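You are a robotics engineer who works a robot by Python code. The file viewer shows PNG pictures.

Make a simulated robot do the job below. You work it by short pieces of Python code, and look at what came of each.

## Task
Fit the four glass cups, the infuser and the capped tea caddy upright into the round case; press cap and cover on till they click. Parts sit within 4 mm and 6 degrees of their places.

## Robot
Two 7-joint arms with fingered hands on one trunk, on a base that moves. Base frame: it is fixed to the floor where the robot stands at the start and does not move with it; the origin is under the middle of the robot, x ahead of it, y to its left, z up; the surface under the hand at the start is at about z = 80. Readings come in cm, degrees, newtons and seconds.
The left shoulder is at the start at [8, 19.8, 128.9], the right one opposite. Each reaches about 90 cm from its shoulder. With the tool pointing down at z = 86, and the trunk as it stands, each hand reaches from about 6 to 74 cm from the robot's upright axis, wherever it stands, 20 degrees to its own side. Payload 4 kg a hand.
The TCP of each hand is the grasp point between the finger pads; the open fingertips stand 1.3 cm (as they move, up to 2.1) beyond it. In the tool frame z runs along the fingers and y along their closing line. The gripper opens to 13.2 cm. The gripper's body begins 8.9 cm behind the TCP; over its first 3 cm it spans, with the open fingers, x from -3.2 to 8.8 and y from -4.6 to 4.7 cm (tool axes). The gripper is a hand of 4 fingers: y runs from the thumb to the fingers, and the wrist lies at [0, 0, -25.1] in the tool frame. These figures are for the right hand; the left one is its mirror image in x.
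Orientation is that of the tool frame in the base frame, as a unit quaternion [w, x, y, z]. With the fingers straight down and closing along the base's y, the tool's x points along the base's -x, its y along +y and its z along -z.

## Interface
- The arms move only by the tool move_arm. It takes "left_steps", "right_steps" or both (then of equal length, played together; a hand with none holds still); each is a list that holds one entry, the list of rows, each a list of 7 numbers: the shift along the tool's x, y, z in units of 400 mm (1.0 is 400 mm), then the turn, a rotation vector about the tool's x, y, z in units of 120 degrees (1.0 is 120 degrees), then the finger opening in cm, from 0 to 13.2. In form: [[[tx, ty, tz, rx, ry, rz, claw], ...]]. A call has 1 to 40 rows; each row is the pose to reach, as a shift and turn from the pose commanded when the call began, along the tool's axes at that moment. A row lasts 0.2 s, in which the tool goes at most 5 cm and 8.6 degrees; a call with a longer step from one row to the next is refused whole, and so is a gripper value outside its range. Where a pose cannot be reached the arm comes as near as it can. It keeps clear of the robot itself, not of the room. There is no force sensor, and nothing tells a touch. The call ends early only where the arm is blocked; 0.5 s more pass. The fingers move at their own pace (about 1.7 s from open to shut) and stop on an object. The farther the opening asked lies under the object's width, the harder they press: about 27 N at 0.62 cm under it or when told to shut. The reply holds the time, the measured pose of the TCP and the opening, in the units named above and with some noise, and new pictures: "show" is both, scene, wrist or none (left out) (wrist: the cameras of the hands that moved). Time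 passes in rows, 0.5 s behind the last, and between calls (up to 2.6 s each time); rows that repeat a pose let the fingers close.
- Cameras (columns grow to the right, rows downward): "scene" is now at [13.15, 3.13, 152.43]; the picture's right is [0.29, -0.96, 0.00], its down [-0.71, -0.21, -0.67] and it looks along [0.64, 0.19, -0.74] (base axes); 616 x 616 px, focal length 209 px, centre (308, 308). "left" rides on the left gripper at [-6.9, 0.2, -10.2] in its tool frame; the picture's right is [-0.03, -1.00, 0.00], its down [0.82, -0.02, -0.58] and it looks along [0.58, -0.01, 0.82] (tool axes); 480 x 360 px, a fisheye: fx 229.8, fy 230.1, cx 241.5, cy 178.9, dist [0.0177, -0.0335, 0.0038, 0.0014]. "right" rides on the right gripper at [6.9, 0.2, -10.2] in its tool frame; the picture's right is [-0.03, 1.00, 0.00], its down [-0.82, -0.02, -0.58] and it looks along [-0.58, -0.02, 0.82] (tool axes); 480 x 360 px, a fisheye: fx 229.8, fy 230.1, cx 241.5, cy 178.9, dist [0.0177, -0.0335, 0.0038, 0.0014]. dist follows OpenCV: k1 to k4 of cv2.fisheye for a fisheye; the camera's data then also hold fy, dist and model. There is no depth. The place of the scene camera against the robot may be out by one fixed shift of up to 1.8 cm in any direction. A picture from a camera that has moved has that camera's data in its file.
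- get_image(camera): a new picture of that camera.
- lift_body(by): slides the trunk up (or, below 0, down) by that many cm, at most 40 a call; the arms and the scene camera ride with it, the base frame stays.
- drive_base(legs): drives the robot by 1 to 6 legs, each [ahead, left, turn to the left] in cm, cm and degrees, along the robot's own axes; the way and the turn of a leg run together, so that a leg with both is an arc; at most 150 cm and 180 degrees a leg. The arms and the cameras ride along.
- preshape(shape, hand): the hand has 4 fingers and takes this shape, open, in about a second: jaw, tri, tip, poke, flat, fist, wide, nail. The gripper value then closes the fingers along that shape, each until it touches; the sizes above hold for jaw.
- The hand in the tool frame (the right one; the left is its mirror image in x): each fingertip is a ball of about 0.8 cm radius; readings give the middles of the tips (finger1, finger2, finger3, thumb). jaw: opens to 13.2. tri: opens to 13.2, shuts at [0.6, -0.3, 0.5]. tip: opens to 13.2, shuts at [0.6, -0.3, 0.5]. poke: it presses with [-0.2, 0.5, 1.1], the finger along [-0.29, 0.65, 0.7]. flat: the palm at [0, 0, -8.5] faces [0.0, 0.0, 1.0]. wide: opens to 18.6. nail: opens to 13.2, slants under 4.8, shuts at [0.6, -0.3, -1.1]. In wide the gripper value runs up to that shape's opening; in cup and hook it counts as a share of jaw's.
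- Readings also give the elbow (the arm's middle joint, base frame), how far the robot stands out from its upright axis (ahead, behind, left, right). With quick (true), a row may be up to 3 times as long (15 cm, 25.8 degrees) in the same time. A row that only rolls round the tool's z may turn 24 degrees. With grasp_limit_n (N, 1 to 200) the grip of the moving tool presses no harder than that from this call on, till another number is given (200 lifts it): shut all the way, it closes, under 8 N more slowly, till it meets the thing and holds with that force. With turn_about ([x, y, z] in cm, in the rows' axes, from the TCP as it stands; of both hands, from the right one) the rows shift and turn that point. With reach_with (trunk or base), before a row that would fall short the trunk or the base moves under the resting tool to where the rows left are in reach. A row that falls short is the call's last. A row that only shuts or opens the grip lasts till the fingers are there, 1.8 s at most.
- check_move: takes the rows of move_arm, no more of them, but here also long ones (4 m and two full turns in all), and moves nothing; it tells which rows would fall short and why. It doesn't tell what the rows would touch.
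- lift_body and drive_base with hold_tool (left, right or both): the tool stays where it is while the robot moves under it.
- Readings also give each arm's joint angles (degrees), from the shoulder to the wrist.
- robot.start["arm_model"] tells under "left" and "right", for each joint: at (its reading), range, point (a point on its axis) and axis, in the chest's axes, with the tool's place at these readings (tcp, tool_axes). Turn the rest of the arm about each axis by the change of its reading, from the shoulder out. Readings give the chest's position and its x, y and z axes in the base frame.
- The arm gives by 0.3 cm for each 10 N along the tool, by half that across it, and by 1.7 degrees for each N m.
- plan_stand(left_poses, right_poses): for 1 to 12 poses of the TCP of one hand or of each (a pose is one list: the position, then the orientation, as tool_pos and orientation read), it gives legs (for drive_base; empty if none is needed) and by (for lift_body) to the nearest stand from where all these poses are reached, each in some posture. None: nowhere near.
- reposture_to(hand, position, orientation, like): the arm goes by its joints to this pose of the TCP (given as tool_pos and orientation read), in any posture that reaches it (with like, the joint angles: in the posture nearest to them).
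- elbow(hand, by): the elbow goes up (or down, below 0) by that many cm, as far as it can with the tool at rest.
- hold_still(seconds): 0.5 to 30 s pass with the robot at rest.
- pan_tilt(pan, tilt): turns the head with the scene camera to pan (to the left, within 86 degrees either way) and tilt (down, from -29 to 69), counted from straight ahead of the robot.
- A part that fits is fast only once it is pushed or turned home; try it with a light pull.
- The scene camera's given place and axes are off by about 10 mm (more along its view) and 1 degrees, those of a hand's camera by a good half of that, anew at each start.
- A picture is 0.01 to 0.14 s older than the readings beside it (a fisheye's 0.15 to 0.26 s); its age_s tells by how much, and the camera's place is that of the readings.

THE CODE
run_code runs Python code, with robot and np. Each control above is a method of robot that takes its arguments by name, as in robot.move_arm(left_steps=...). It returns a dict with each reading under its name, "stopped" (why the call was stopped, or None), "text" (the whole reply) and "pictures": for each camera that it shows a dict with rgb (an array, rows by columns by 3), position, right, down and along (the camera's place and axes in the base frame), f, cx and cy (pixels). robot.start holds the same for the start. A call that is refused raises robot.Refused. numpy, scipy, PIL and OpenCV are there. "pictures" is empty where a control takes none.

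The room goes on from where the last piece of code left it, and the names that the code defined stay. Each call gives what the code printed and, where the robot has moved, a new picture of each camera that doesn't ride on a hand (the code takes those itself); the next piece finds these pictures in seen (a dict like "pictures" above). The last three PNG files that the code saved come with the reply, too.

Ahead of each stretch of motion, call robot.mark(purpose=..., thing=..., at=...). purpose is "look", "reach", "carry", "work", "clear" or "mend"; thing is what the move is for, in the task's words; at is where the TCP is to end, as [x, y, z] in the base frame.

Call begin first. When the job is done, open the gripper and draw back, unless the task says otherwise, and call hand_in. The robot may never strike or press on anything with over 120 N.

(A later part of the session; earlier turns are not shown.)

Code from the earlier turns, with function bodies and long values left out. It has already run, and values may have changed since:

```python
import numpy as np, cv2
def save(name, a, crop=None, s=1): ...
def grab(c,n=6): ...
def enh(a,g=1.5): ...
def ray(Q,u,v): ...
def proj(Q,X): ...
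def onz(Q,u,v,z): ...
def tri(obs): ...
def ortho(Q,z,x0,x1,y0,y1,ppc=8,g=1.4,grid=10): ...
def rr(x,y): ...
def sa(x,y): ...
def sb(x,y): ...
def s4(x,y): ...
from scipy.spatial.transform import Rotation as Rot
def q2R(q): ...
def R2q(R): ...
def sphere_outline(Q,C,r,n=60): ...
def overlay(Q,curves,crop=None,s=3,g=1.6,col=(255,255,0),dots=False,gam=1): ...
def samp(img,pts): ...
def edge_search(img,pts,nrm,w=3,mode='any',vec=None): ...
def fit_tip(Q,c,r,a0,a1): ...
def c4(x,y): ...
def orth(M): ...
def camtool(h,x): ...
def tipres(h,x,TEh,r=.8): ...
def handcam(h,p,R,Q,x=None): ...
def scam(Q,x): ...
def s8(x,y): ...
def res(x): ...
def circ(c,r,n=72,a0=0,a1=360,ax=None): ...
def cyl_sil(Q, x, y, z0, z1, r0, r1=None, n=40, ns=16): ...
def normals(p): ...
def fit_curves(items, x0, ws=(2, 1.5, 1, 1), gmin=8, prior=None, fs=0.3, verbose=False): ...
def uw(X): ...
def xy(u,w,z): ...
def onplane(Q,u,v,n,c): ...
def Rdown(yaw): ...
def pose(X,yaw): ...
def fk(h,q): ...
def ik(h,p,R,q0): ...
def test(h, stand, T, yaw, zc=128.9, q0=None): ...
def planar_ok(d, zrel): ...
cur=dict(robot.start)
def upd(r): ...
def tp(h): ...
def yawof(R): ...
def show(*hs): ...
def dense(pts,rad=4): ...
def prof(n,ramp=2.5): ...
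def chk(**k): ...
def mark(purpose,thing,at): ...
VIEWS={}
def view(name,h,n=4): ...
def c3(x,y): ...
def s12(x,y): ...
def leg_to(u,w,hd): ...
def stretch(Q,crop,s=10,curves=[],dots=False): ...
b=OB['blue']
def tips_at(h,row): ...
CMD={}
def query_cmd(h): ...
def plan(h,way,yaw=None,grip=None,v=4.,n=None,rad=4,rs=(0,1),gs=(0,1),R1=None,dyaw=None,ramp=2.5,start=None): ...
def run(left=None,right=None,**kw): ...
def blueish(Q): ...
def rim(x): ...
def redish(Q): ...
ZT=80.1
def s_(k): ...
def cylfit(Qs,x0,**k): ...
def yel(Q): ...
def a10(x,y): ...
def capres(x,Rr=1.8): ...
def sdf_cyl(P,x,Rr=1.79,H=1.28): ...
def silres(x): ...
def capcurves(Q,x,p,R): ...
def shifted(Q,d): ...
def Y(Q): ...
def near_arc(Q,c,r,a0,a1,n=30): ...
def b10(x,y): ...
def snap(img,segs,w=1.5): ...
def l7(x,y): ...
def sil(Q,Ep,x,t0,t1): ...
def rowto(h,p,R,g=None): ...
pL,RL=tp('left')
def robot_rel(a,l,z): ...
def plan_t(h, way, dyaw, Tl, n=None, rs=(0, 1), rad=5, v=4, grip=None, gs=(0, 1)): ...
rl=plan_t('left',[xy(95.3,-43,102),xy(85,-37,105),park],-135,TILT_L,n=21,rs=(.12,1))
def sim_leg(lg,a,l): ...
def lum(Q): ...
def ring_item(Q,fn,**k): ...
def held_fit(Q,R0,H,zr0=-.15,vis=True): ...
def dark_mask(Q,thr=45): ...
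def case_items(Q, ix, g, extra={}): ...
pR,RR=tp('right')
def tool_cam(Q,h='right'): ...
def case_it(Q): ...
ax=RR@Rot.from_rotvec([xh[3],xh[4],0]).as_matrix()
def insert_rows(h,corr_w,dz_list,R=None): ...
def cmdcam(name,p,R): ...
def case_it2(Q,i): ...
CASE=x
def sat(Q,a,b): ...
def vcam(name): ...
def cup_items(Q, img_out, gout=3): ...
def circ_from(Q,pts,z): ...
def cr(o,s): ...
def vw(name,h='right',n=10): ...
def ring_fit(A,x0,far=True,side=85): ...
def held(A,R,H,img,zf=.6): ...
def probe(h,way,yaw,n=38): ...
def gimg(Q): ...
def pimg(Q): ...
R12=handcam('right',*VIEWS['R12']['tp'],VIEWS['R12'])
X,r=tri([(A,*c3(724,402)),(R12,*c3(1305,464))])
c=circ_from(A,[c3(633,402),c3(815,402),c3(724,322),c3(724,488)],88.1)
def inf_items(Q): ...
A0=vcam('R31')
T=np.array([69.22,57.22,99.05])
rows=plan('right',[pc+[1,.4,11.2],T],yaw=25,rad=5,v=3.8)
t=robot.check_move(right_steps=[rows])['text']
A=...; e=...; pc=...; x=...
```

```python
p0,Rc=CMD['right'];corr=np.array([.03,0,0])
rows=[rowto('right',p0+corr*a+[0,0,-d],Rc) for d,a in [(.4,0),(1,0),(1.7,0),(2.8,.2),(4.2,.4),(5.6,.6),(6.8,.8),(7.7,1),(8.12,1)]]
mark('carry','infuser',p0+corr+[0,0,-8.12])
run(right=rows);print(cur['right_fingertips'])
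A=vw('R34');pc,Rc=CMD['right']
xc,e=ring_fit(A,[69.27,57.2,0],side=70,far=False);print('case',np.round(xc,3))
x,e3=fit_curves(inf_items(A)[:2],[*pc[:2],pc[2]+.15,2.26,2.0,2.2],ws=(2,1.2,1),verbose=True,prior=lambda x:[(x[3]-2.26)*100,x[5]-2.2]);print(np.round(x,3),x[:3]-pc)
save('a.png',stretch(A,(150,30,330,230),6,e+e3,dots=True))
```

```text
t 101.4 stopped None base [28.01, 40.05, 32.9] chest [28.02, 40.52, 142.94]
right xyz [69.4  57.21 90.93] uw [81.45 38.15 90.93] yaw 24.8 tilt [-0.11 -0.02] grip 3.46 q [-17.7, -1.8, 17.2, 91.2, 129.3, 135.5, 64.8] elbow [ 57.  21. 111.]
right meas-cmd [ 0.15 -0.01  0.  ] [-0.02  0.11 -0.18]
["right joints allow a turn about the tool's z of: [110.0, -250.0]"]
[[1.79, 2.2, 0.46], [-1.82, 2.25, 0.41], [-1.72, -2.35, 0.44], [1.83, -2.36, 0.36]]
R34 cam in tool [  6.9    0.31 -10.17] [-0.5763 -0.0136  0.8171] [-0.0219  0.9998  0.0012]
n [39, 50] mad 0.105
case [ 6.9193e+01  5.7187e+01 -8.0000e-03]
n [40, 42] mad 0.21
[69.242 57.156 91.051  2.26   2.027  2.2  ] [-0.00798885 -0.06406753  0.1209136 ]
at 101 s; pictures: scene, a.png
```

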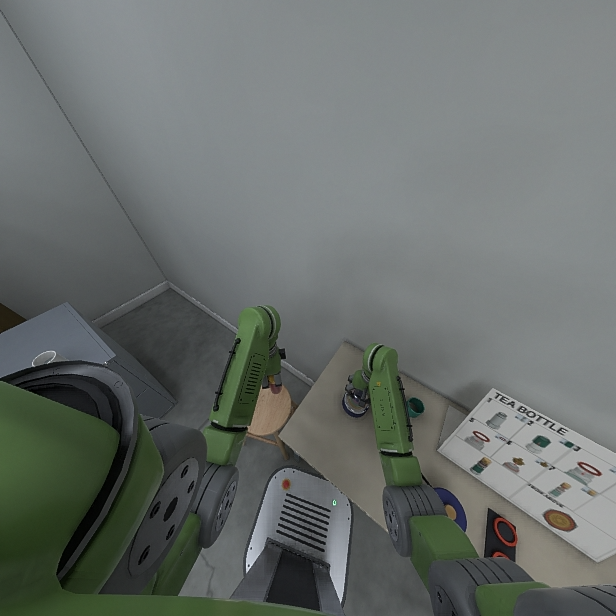

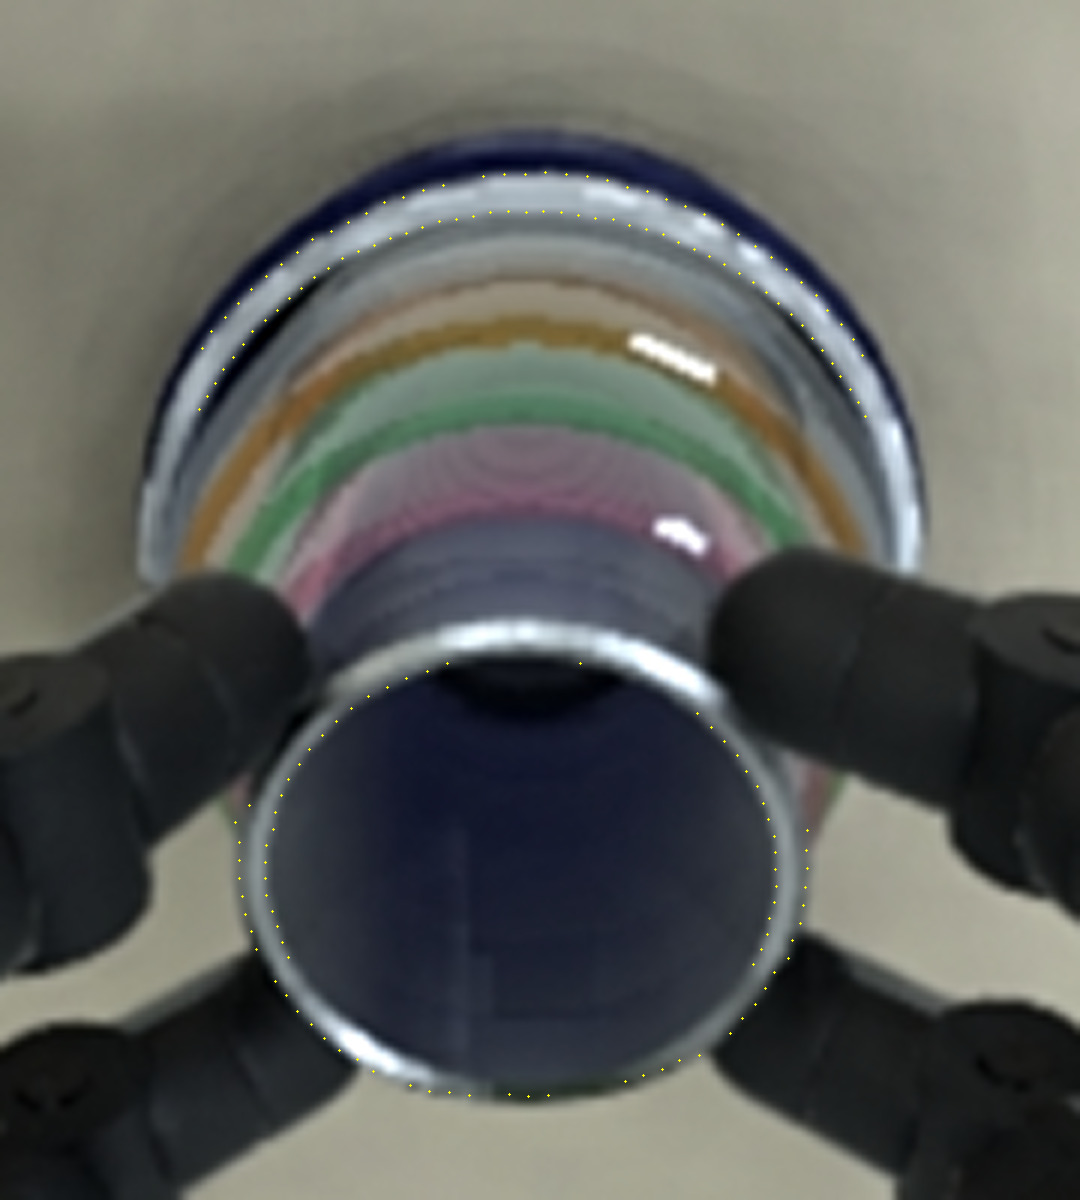

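```python
mark('clear','infuser',pc)
run(right=[rowto('right',pc,Rc,5.2)]);print(cur['right_fingertips'])
A=vw('R35',n=8)
xc,e=ring_fit(A,[69.2,57.2,0],side=80,far=False);print('case',np.round(xc,3))
x,e3=fit_curves(inf_items(A)[:2],[*pc[:2],90.7,2.26,2.03,2.2],ws=(4,2,1.2,1),verbose=True,prior=lambda x:[(x[3]-2.26)*100,x[5]-2.2]);print('infuser',np.round(x,3));INF=x
save('a.png',stretch(A,(150,30,330,230),5,e+e3,dots=True))
Lv=vw('L20','left',12);CL=tool_cam(VIEWS['L20'],'left')
def cad_items(C):
    # in the tool frame: x = top centre(3), bottom centre x,y ; length 9.3
    def axis(x):
        z=np.array([x[3]-x[0],x[4]-x[1],9.3]);z/=np.linalg.norm(z);a=np.cross([0,1,0],z);a/=np.linalg.norm(a);return np.array([a,np.cross(z,a),z]).T
    bot=lambda x,d=0:x[:3]+axis(x)[:,2]*(9.3-d)
    def side(x,sg):
        out=[]
        for d in np.linspace(.6,3.2,8):
            c=bot(x,d);v=(C['position']-c)@axis(x);D=np.hypot(*v[:2]);a=np.arctan2(v[1],v[0])+sg*np.arccos(1.85/D);out.append(c+axis(x)@[1.85*np.cos(a),1.85*np.sin(a),0])
        return np.array(out)
    return axis,bot,[(C,lambda x:circ(bot(x,.15),1.85,30,115,245,axis(x)),dict(img=redish(C),gmin=3)),(C,lambda x:side(x,1),dict(img=redish(C),gmin=3)),(C,lambda x:side(x,-1),dict(img=redish(C),gmin=3)),
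      (C,lambda x:circ(x[:3],1.79,10,-22,18,axis(x)),dict(img=Y(C),gmin=5)),(C,lambda x:circ(x[:3],1.79,10,68,112,axis(x)),dict(img=Y(C),gmin=5))]
axis,bot,its=cad_items(CL)
xcad,e=fit_curves(its,[.14,-.43,-.05,.2,-1.0],ws=(5,3,1.5,1),verbose=True,prior=lambda x:[(x[2]+.05)*30]);print(np.round(xcad,2),'axis in world',np.degrees((CMD['left'][1]@axis(xcad))[:2,2]))
save('b.png',overlay(CL,e,(195,80,305,205),9,2,gam=.8,dots=True))
```

```text
t 102.8 stopped None base [28.01, 40.05, 32.9] chest [28.02, 40.52, 142.94]
right xyz [69.39 57.22 90.96] uw [81.44 38.17 90.96] yaw 25.1 tilt [-0.11 -0.02] grip 5.05 q [-17.7, -1.8, 17.2, 91.2, 129.3, 135.5, 64.8] elbow [ 57.  21. 111.]
right meas-cmd [0.14 0.   0.03] [-0.02  0.11  0.07]
["right joints allow a turn about the tool's z of: [110.0, -250.0]"]
[[1.85, 3.33, 0.47], [-1.77, 3.45, 0.5], [-1.83, -3.25, 0.65], [1.77, -3.37, 0.49]]
R35 cam in tool [  6.9    0.33 -10.15] [-0.5771 -0.0157  0.8165] [-0.0255  0.9997  0.0012]
n [37, 50] mad 0.166
case [6.9180e+01 5.7159e+01 6.0000e-02]
n [37, 39] mad 0.17
infuser [69.312 57.187 90.27   2.26   2.035  2.2  ]
L20 cam in tool [ -7.06   0.12 -10.12] [ 0.5785 -0.0141  0.8156] [-2.350e-02 -9.997e-01 -6.000e-04]
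n [30, 8, 6, 10, 10] mad 0.1
[ 0.11 -0.47 -0.05  0.15 -0.81] axis in world [-0.37022588 -2.55806713]
at 103 s; pictures: scene, a.png, b.png
```

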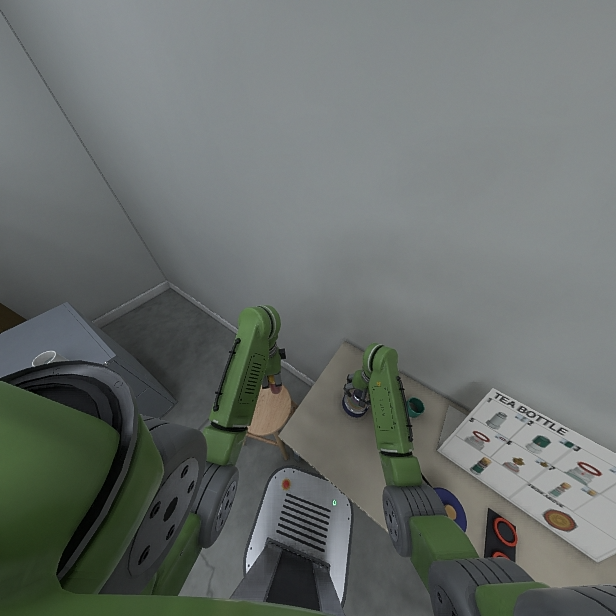

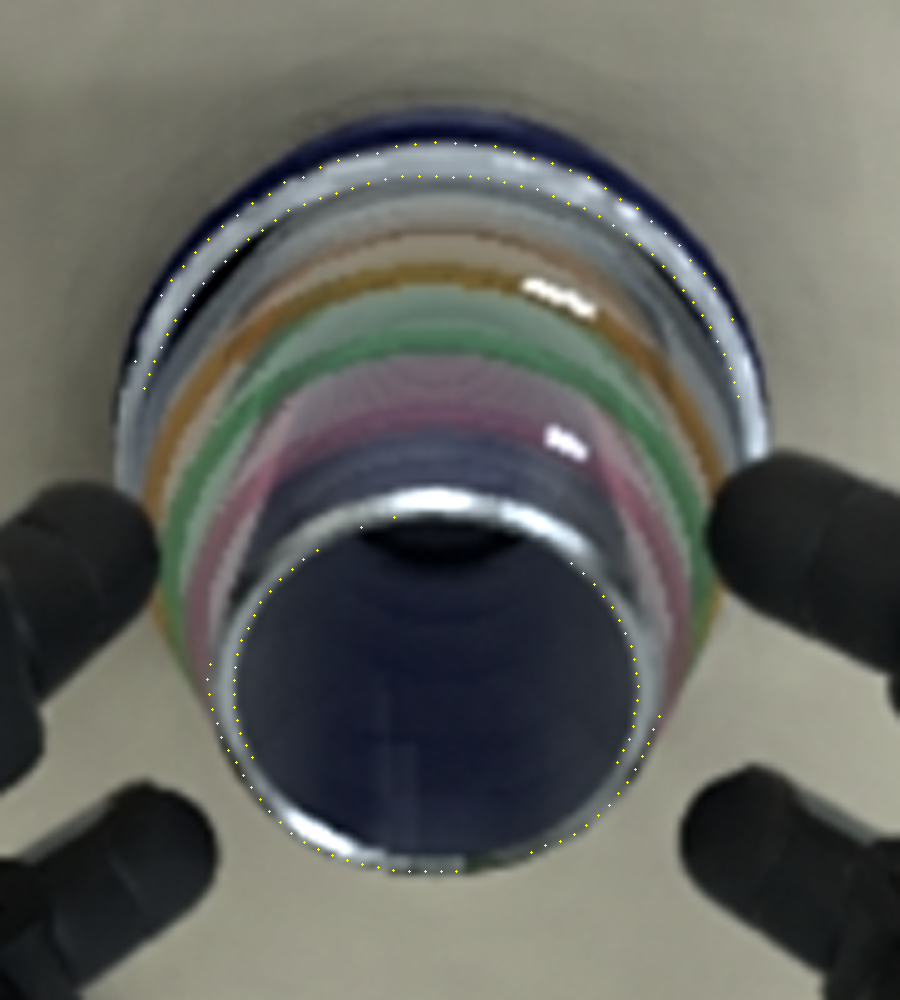

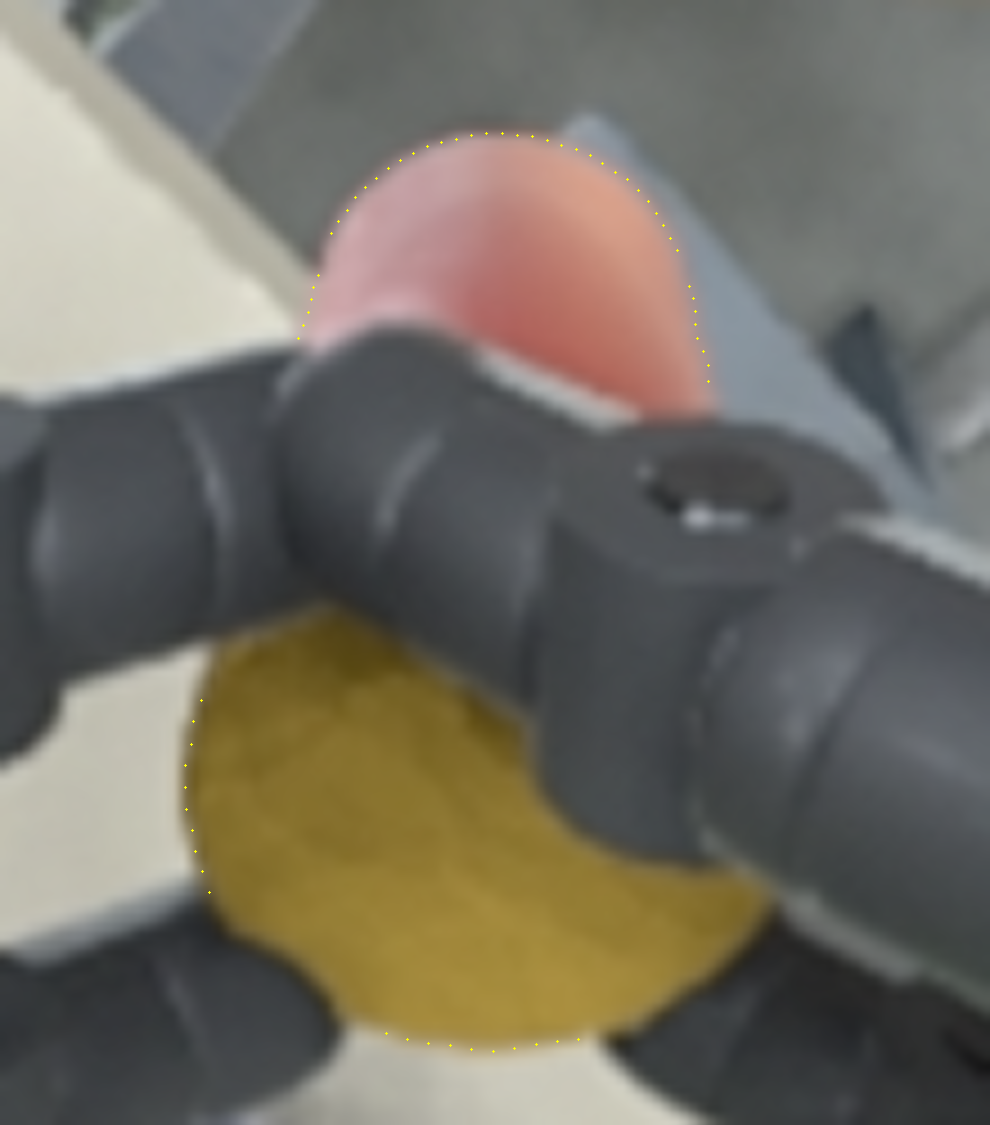

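```python
import inspect
A=vw('R36','right',8); B=vw('L21','left',8); S=view('S40','scene')
from PIL import Image
save('a.png',A['f32'].astype(np.uint8),None,2); save('b.png',B['f32'].astype(np.uint8),None,2); save('c.png',VIEWS['S40']['f32'].astype(np.uint8),None,2)
print(cur['text'] if isinstance(cur,dict) else cur)
```

```text
R36 cam in tool [  6.9    0.33 -10.15] [-0.5771 -0.0157  0.8165] [-0.0255  0.9997  0.0012]
L21 cam in tool [ -7.06   0.12 -10.12] [ 0.5785 -0.0141  0.8156] [-2.350e-02 -9.997e-01 -6.000e-04]
time: 102.8
left_tool_pos: [46.69, 76.9, 103.84]
left_orientation: [0.039, 0.964, -0.263, -0.005]
left_grip_width: 1.09
left_shape: jaw
left_fingertips: [[-1.8, 0.78, 0.23], [1.76, 1.13, 0.32], [1.81, -1.97, 0.48], [-2.12, 0.2, -0.12]]
left_joint angles: [4.0, -52.1, 88.2, 75.3, 117.3, 154.1, -41.8]
left_elbow: [23.46, 60.72, 121.08]
right_tool_pos: [69.39, 57.22, 90.96]
right_orientation: [-0.001, -0.217, 0.976, 0.0]
right_grip_width: 5.05
right_shape: jaw
right_fingertips: [[1.85, 3.33, 0.47], [-1.77, 3.45, 0.5], [-1.83, -3.25, 0.65], [1.77, -3.37, 0.49]]
right_joint angles: [-17.7, -1.8, 17.2, 91.2, 129.3, 135.5, 64.8]
right_elbow: [49.82, 33.96, 110.86]
right joints allow a turn about the tool's z of: [110.0, -250.0]
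trunk travel left (down, up): [-83.9, 0.1]
robot x, y, heading: [28.01, 40.05, 32.9]
stands out: [49.9, 27.5, 30.1, 28.3]
chest position: [28.02, 40.52, 142.94]
chest axes: [[0.8398, 0.543, -0.0014], [-0.543, 0.8398, -0.0003], [0.001, 0.001, 1.0]]
head pan, tilt: [16.6, 47.6]
at 103 s; pictures: a.png, b.png, c.png
```

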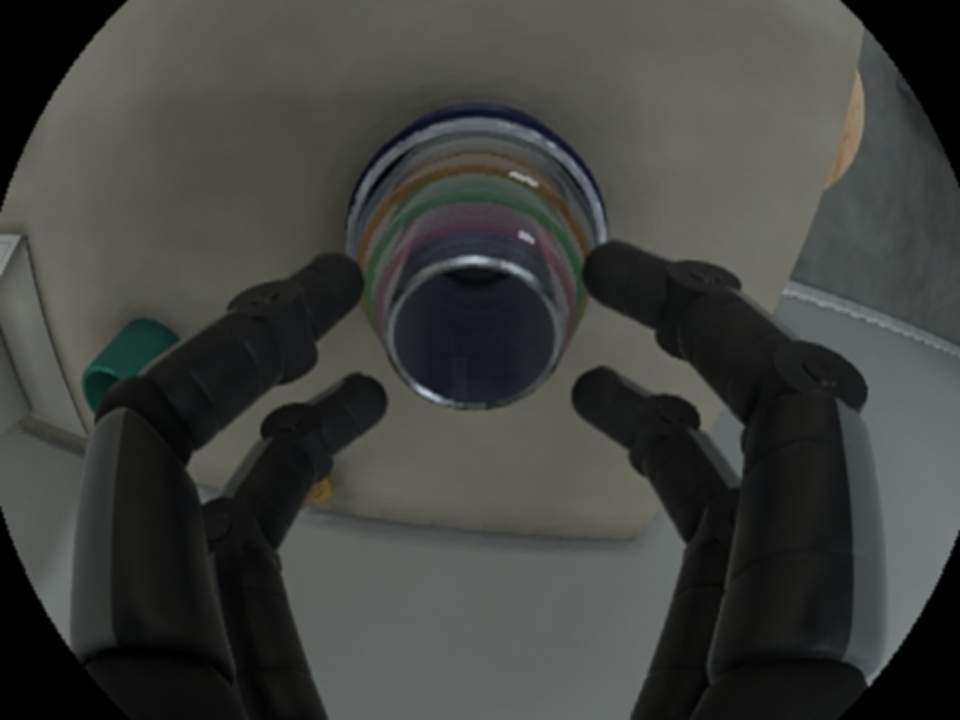

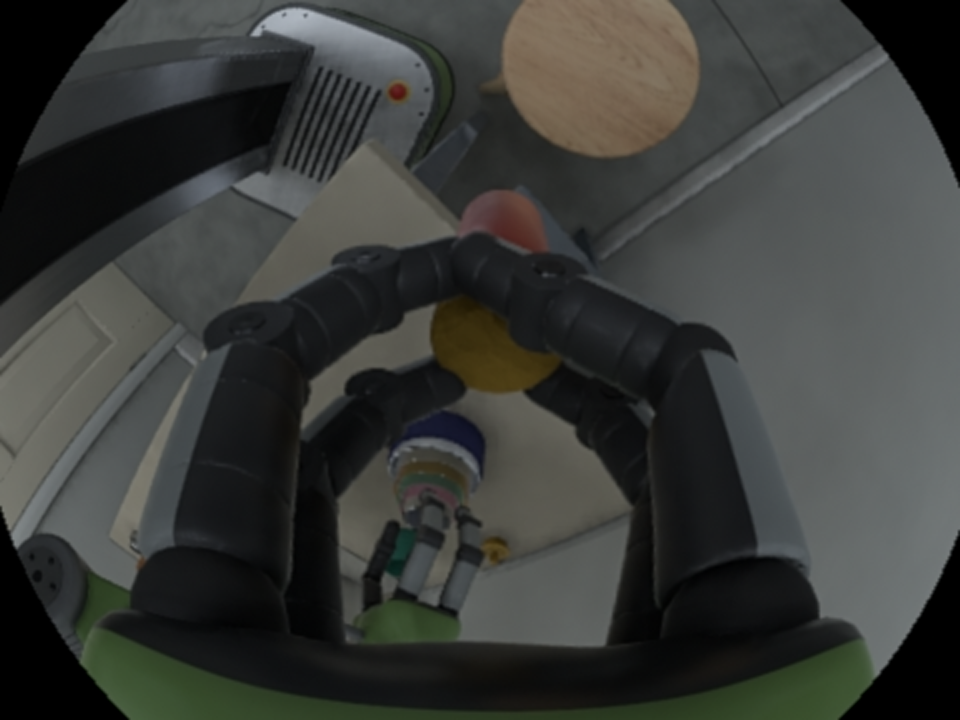

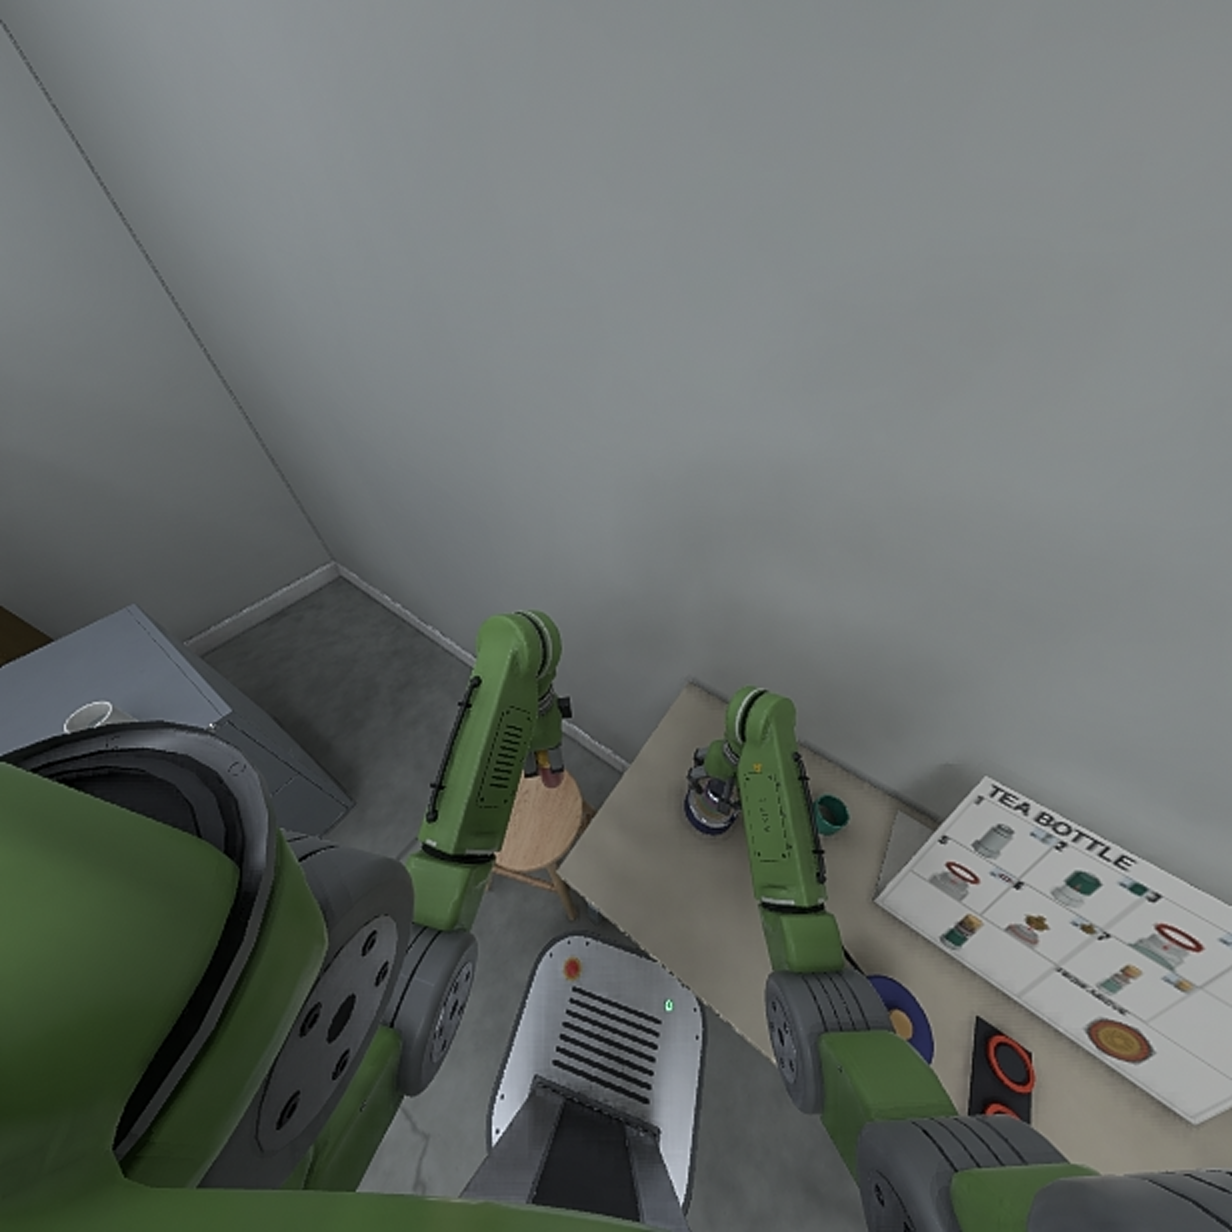

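```python
CL=tool_cam(VIEWS['L21'],'left')
axis,bot,its=cad_items(CL)
x2,pts=fit_curves(its,xcad,verbose=True)
print(np.round(xcad,3),np.round(x2,3))
im=stretch(CL,(200,80,300,210),8,[f(x2) for _,f,_ in its],dots=True); save('a.png',im)
xcad=(xcad+x2)/2
ax=axis(xcad)[:,2]
# lean (tool frame) that brings the caddy axis to tool z of an upright tool
Tl=Rot.align_vectors([[0,0,1]],[ax])[0].as_matrix()
RL=Rdown(149.4)@Tl
print('axis world',RL@ax)
NEST=np.array([69.27,57.2])
b=bot(xcad)
pL=np.r_[NEST,92.0]-RL@b
print('pL',pL)
pR=np.array(xy(73,20,97.))
print(pR)
N=13
rr=plan('right',[CMD['right'][0]+[0,0,6.5],pR],yaw=80,grip=12.5,n=N,rad=3,rs=(.2,1),gs=(.15,.8))
pl0=CMD['left'][0]
rl=plan('left',[pL+[-3,2.5,1.5],pL],yaw=149.4,R1=RL,n=N-2,rad=3)
rl=[rowto('left',*CMD['left'])]*2+rl
chk(right=rr); chk(left=rl); chk(right=rr,left=rl)
for a,b_ in zip(rr,rl):
    pa=CMD['right'][0]+CMD['right'][1]@np.array(a[:3])*40; pb=pl0+CMD['left'][1]@np.array(b_[:3])*40
    print(np.round(pa,1),round(a[6],1),round(a[5]*120,1),np.round(pb,1),round(np.linalg.norm((pa-pb)[:2]),1))
```

```text
n [30, 8, 6, 10, 10] mad 0.096
[ 0.115 -0.472 -0.05   0.153 -0.81 ] [ 0.168 -0.464  0.012  0.165 -0.812]
Traceback (most recent call last):
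  File "code75", line 5, in <module>
    im=stretch(CL,(200,80,300,210),8,[f(x2) for _,f,_ in its],dots=True); save('a.png',im)
  File "code17", line 5, in stretch
    return overlay(q,curves,crop,s,1,dots=dots)
  File "code5", line 19, in overlay
    p=((np.asarray(c)-crop[:2]+.5)*s-.5)
        ~~~~~~~~~~~~~^~~~~~~~~
ValueError: operands could not be broadcast together with shapes (30,3) (2,)
at 103 s; pictures: none, as the robot has not moved
```

```python
im=stretch(CL,(200,80,300,210),8,[proj(CL,f(x2)) for _,f,_ in its],dots=True)
try: save('a.png',im)
except Exception as e: print(type(im),e)
xcad=(xcad+x2)/2
ax=axis(xcad)[:,2]
Tl=Rot.align_vectors([[0,0,1]],[ax])[0].as_matrix()
RL=Rdown(149.4)@Tl
print('axis world',RL@ax)
NEST=np.array([69.27,57.2])
b=bot(xcad)
pL=np.r_[NEST,92.0]-RL@b
print('pL',pL)
pR=np.array(xy(73,20,97.))
print(pR)
N=13
rr=plan('right',[CMD['right'][0]+[0,0,6.5],pR],yaw=80,grip=12.5,n=N,rad=3,rs=(.2,1),gs=(.15,.8))
pl0=CMD['left'][0]
rl=plan('left',[pL+[-3,2.5,1.5],pL],yaw=149.4,R1=RL,n=N-2,rad=3)
rl=[rowto('left',*CMD['left'])]*2+rl
chk(right=rr); chk(left=rl); chk(right=rr,left=rl)
for a,b_ in zip(rr,rl):
    pa=CMD['right'][0]+CMD['right'][1]@np.array(a[:3])*40; pb=pl0+CMD['left'][1]@np.array(b_[:3])*40
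    print(np.round(pa,1),round(a[6],1),round(a[5]*120,1),np.round(pb,1),round(np.linalg.norm((pa-pb)[:2]),1))
```

```text
axis world [-2.39110913e-19 -4.17121872e-18 -1.00000000e+00]
pL [ 68.9098492   56.86895824 101.29876241]
[65.73277302 37.52602499 97.        ]
[13] every row is in reach
right fingertips at the last pose, as now bent (base frame): [[62.2, 36.3, 96.5], [62.7, 39.9, 96.5], [69.3, 38.7, 96.4], [68.7, 35.2, 96.5]]
[13] left hand would fall short: row 10, 11, 12, 13 (row 10: the arm would meet the other arm; short by 2.3 cm and 0.0 degrees; no clear posture reaches the last pose from here; it does with the base -10.0 cm ahead and 0.0 to the left; with reach_with the robot looks for a place from which the rows are in reach)
left fingertips at the last pose, as now bent (base frame): [[66.9, 57.1, 101.1], [69.9, 55.0, 101.0], [71.4, 57.6, 100.7], [67.0, 57.8, 101.4]]
[13, 13] every row is in reach
left fingertips at the last pose, as now bent (base frame): [[66.9, 57.1, 101.1], [69.9, 55.0, 101.0], [71.4, 57.6, 100.7], [67.0, 57.8, 101.4]]
right fingertips at the last pose, as now bent (base frame): [[62.2, 36.3, 96.5], [62.7, 39.9, 96.5], [69.3, 38.7, 96.4], [68.7, 35.2, 96.5]]
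[69.2 57.2 91.4] 5.2 0.0 [ 46.7  76.9 104. ] 29.9
[69.2 57.2 92.8] 5.2 0.0 [ 46.7  76.9 104. ] 29.9
[69.2 57.2 95.2] 5.4 0.0 [ 47.2  76.5 104. ] 29.3
[69.  55.8 97.1] 6.5 -4.4 [ 48.8  75.  103.9] 27.9
[68.6 53.5 97.3] 7.5 -10.9 [ 51.4  72.7 103.7] 25.7
[68.2 51.2 97.3] 8.6 -17.4 [ 54.   70.3 103.6] 23.8
[67.8 48.8 97.2] 9.7 -23.9 [ 56.5  67.9 103.4] 22.2
[67.3 46.5 97.2] 10.7 -30.4 [ 59.1  65.6 103.2] 20.8
[66.9 44.1 97.1] 11.8 -36.8 [ 61.7  63.2 103.1] 19.8
[66.5 41.8 97.1] 12.5 -43.3 [ 64.3  60.8 102.9] 19.2
[66.1 39.4 97. ] 12.5 -49.8 [ 66.9  58.6 102.2] 19.2
[65.8 38.  97. ] 12.5 -53.7 [ 68.4  57.3 101.6] 19.5
[65.7 37.5 97. ] 12.5 -55.0 [ 68.9  56.9 101.3] 19.6
at 103 s; pictures: scene, a.png
```

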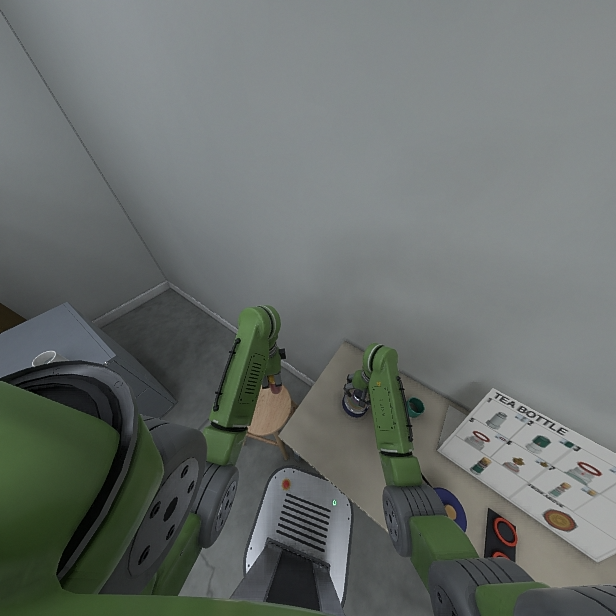

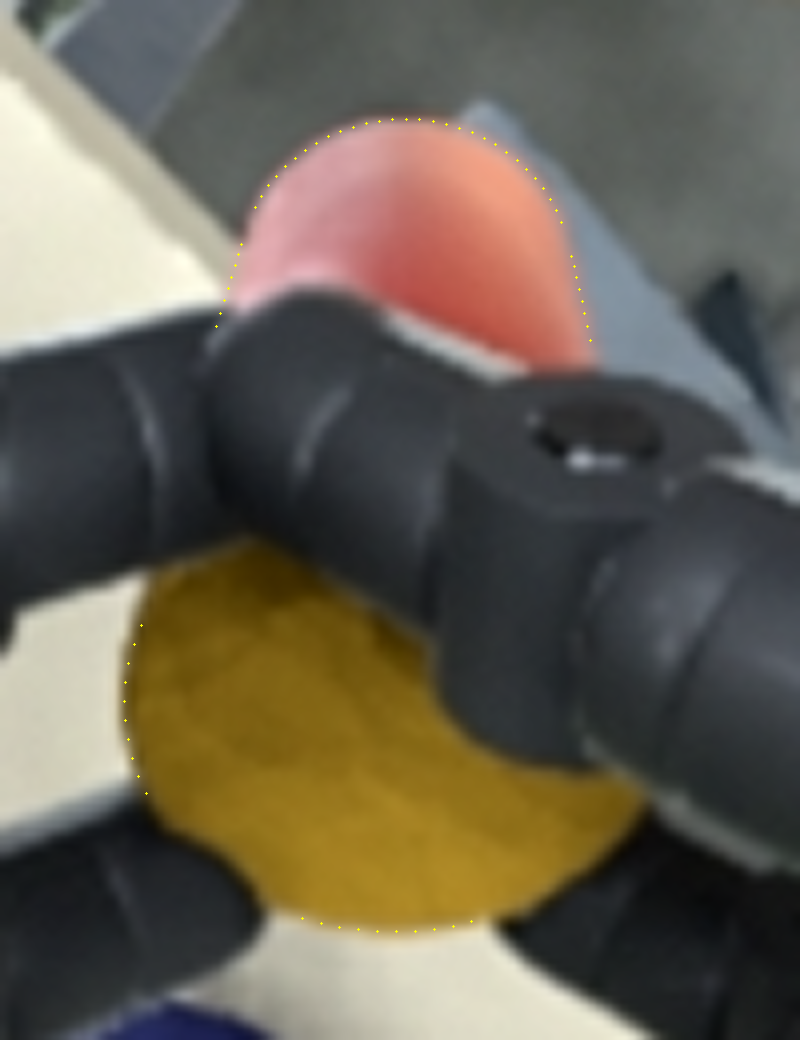

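```python
mark('carry','capped tea caddy',pL)
run(left=rl,right=rr)
A=vw('R37','right',10); B=vw('L22','left',10)
save('a.png',A['f32'].astype(np.uint8),None,2); save('b.png',B['f32'].astype(np.uint8),None,2)
```

```text
t 106.9 stopped None base [28.01, 40.05, 32.9] chest [28.12, 40.18, 142.69]
left xyz [ 68.9   56.73 101.45] uw [ 80.84  37.81 101.45] yaw 149.3 tilt [-0.91 -2.01] grip 1.09 q [-37.3, -2.1, 59.1, 52.5, 126.2, 142.8, 8.4] elbow [ 53.  48. 120.]
right xyz [65.69 37.44 96.97] uw [72.94 19.93 96.97] yaw 79.9 tilt [0. 0.] grip 12.63 q [8.1, -41.0, 42.2, 112.6, 118.2, 150.1, -26.9] elbow [ 43.  15. 113.]
left meas-cmd [-0.01 -0.14  0.15] [-0.25 -0.27 -0.13]
right meas-cmd [-0.04 -0.09 -0.03] [-0.   -0.   -0.14]
["left joints allow a turn about the tool's z of: [200.0, -180.0]", "right joints allow a turn about the tool's z of: [210.0, 0.0]"]
R37 cam in tool [ 7.    0.15 -9.96] [-0.5789 -0.0152  0.8152] [-2.720e-02  9.996e-01 -7.000e-04]
L22 cam in tool [ -6.99   0.16 -10.  ] [ 0.5767 -0.0133  0.8169] [-0.0253 -0.9998  0.0015]
at 107 s; pictures: scene, a.png, b.png
```

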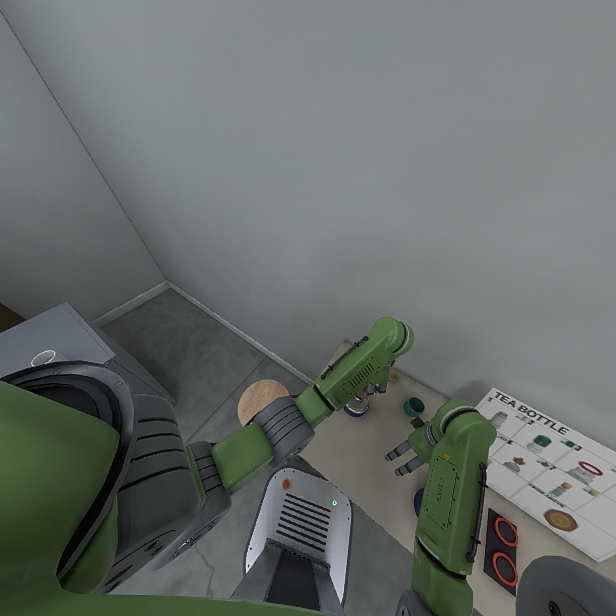

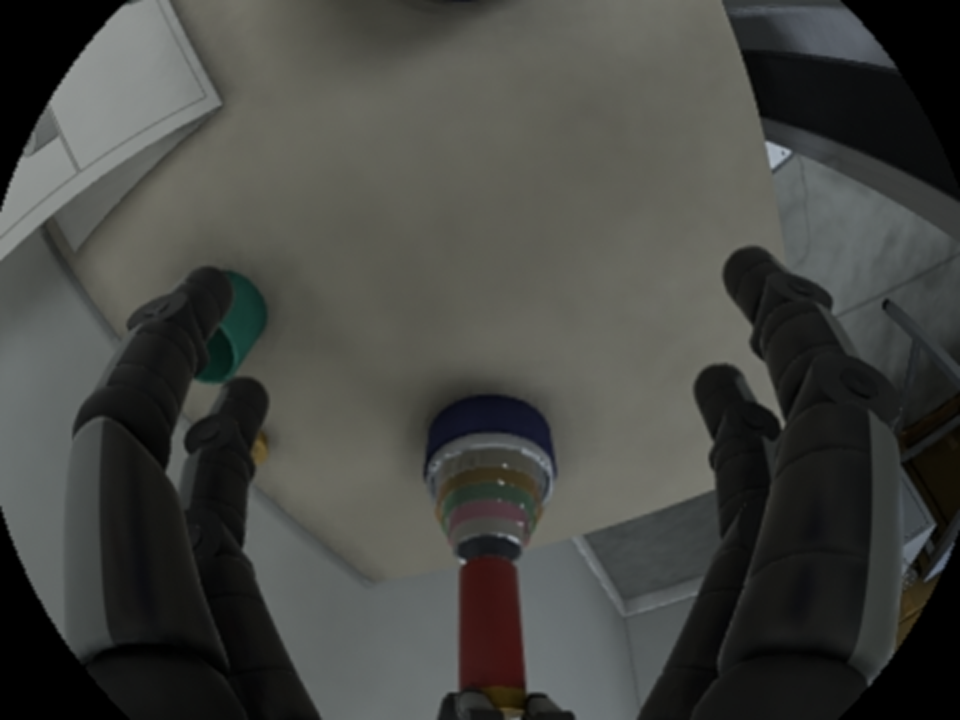

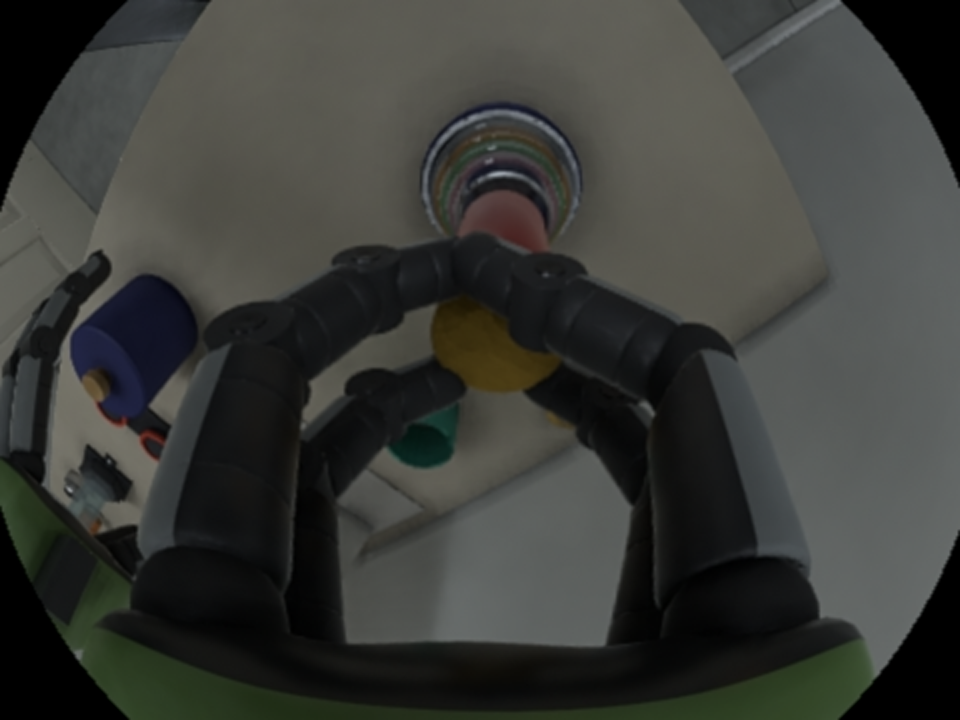

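```python
xa,_=ring_fit(A,[69.25,57.2,0],far=False); xb,_=ring_fit(B,[69.25,57.2,0],far=False)
print('case from R',np.round(xa,2),'from L',np.round(xb,2))
pc,Rc=CMD['left']
cb=pc+Rc@bot(xcad); ct=pc+Rc@xcad[:3]
print('caddy bottom',cb,'top',ct)
cv=[proj(A,circ([xa[0],xa[1],90.3],2.13)),proj(A,circ(cb,1.85)),proj(A,circ(ct,1.85)),proj(A,near_arc(A,np.array([xa[0],xa[1],CASE[3]]),CASE[5],-90,90))]
save('a.png',stretch(A,(200,190,290,360),6,cv,dots=True))
save('c.png',stretch(A,(215,240,275,300),15))
cv=[proj(B,circ([xb[0],xb[1],90.3],2.13)),proj(B,circ(cb,1.85)),proj(B,near_arc(B,np.array([xb[0],xb[1],CASE[3]]),CASE[5],-90,90))]
save('b.png',stretch(B,(205,45,295,135),11,cv,dots=True))
```

```text
n [50, 47] mad 0.197
n [50, 50] mad 0.109
case from R [ 6.904e+01  5.754e+01 -1.000e-02] from L [69.16 57.16  0.21]
caddy bottom [69.27 57.2  92.  ] top [ 69.27  57.2  101.3 ]
at 107 s; pictures: a.png, c.png, b.png
```

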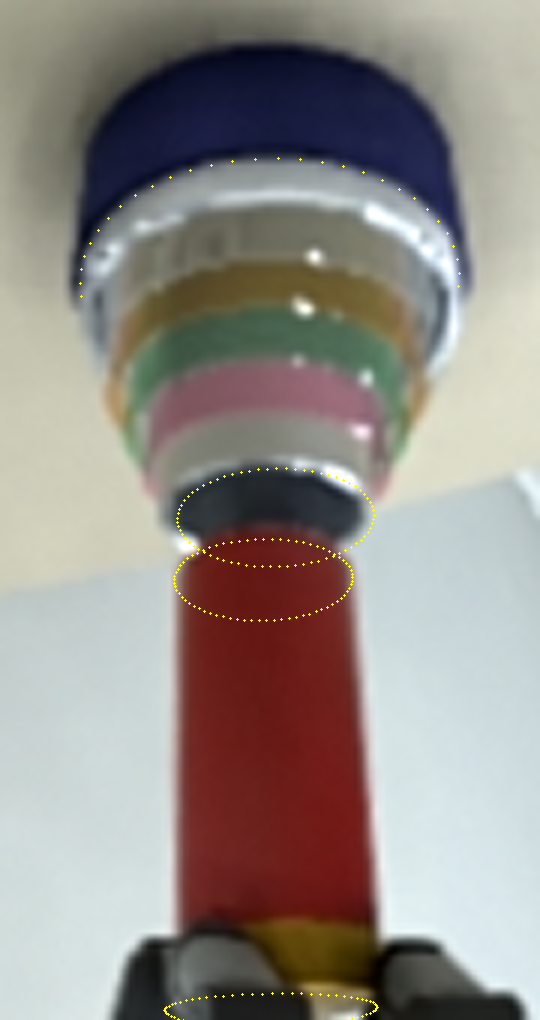

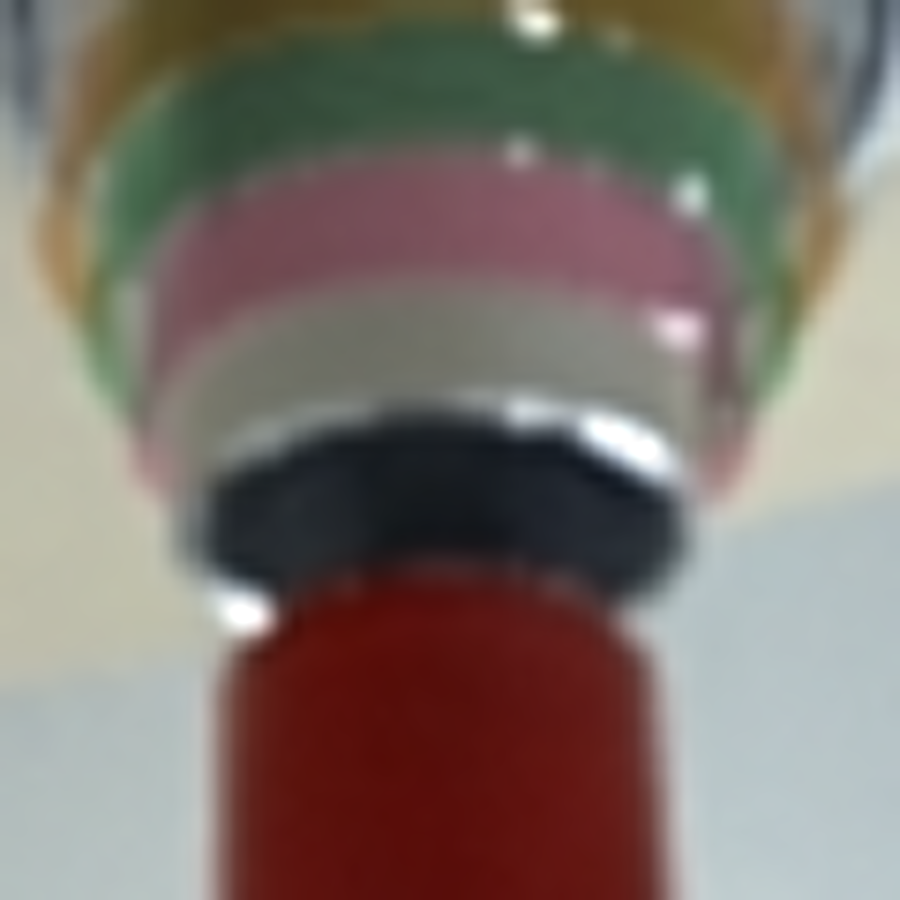

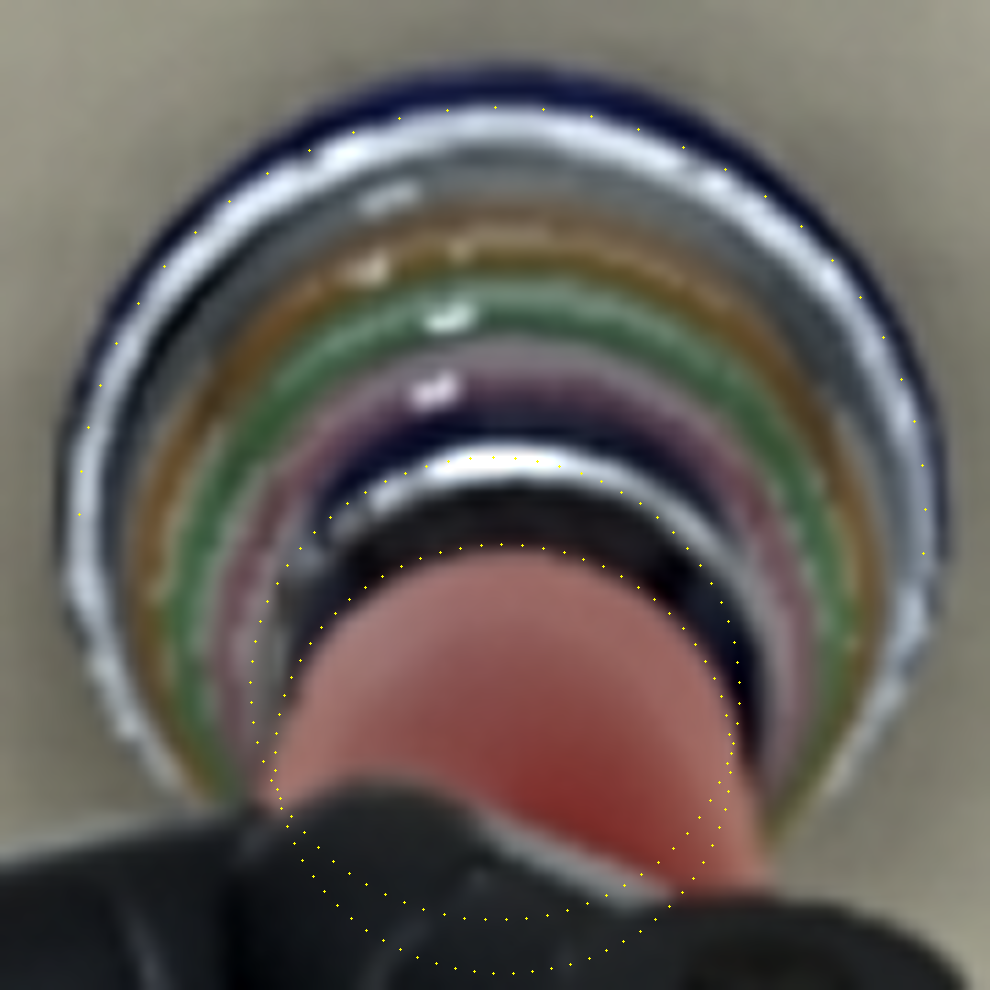

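```python
A0=vcam('R36')
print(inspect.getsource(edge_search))
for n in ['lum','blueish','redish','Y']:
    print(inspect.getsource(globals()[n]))
x0,_=ring_fit(A0,[69.25,57.2,0],far=False,side=75); print('R36 case',np.round(x0,2))
# case outer wall in the side view
def case_items(Q):
    c=lambda x,z:np.array([x[0],x[1],z+x[2]])
    def sides(x,sg):
        d=Q['position'][:2]-x[:2];a=np.arctan2(d[1],d[0])+sg*np.arccos(4.93/np.linalg.norm(d))
        return np.array([[x[0]+4.93*np.cos(a),x[1]+4.93*np.sin(a),z+x[2]] for z in np.linspace(80.8,83.4,10)])
    return [(Q,lambda x:near_arc(Q,c(x,80.25),4.93,-75,75,40),dict(img=blueish(Q),gmin=3)),(Q,lambda x:sides(x,1),dict(img=blueish(Q),gmin=3)),(Q,lambda x:sides(x,-1),dict(img=blueish(Q),gmin=3)),
            (Q,lambda x:near_arc(Q,c(x,CASE[3]),CASE[5],-70,70,50),dict(img=lum(Q),gmin=12))]
its=case_items(A); xa2,pts=fit_curves(its,[69.1,57.4,0],verbose=True,prior=lambda x:[x[2]*3]); print('R37 case outer',np.round(xa2,2))
save('a.png',stretch(A,(205,190,285,300),10,[proj(A,f(xa2)) for _,f,_ in its]+[proj(A,np.array([[xa2[0],xa2[1],z] for z in np.linspace(80,101,60)]))],dots=True))
save('b.png',stretch(A0,(165,45,315,215),6,[proj(A0,circ([x0[0],x0[1],90.3+x0[2]],2.13)),proj(A0,circ([x0[0],x0[1],CASE[3]+x0[2]],CASE[5]))],dots=True))
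```

```text
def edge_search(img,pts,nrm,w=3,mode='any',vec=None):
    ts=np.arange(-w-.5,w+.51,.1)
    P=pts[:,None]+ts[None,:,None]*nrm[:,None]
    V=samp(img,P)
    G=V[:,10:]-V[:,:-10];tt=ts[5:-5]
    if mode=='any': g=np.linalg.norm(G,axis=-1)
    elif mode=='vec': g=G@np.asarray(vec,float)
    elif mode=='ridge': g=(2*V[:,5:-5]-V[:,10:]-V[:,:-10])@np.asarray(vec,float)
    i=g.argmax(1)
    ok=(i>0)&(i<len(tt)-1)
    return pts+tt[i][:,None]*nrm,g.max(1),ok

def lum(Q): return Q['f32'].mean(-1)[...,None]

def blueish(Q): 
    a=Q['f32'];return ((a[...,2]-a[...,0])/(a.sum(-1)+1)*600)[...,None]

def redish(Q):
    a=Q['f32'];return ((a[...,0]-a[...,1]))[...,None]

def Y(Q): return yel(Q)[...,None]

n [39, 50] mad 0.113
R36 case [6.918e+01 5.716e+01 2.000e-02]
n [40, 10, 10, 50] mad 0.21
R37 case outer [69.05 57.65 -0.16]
at 107 s; pictures: a.png, b.png
```

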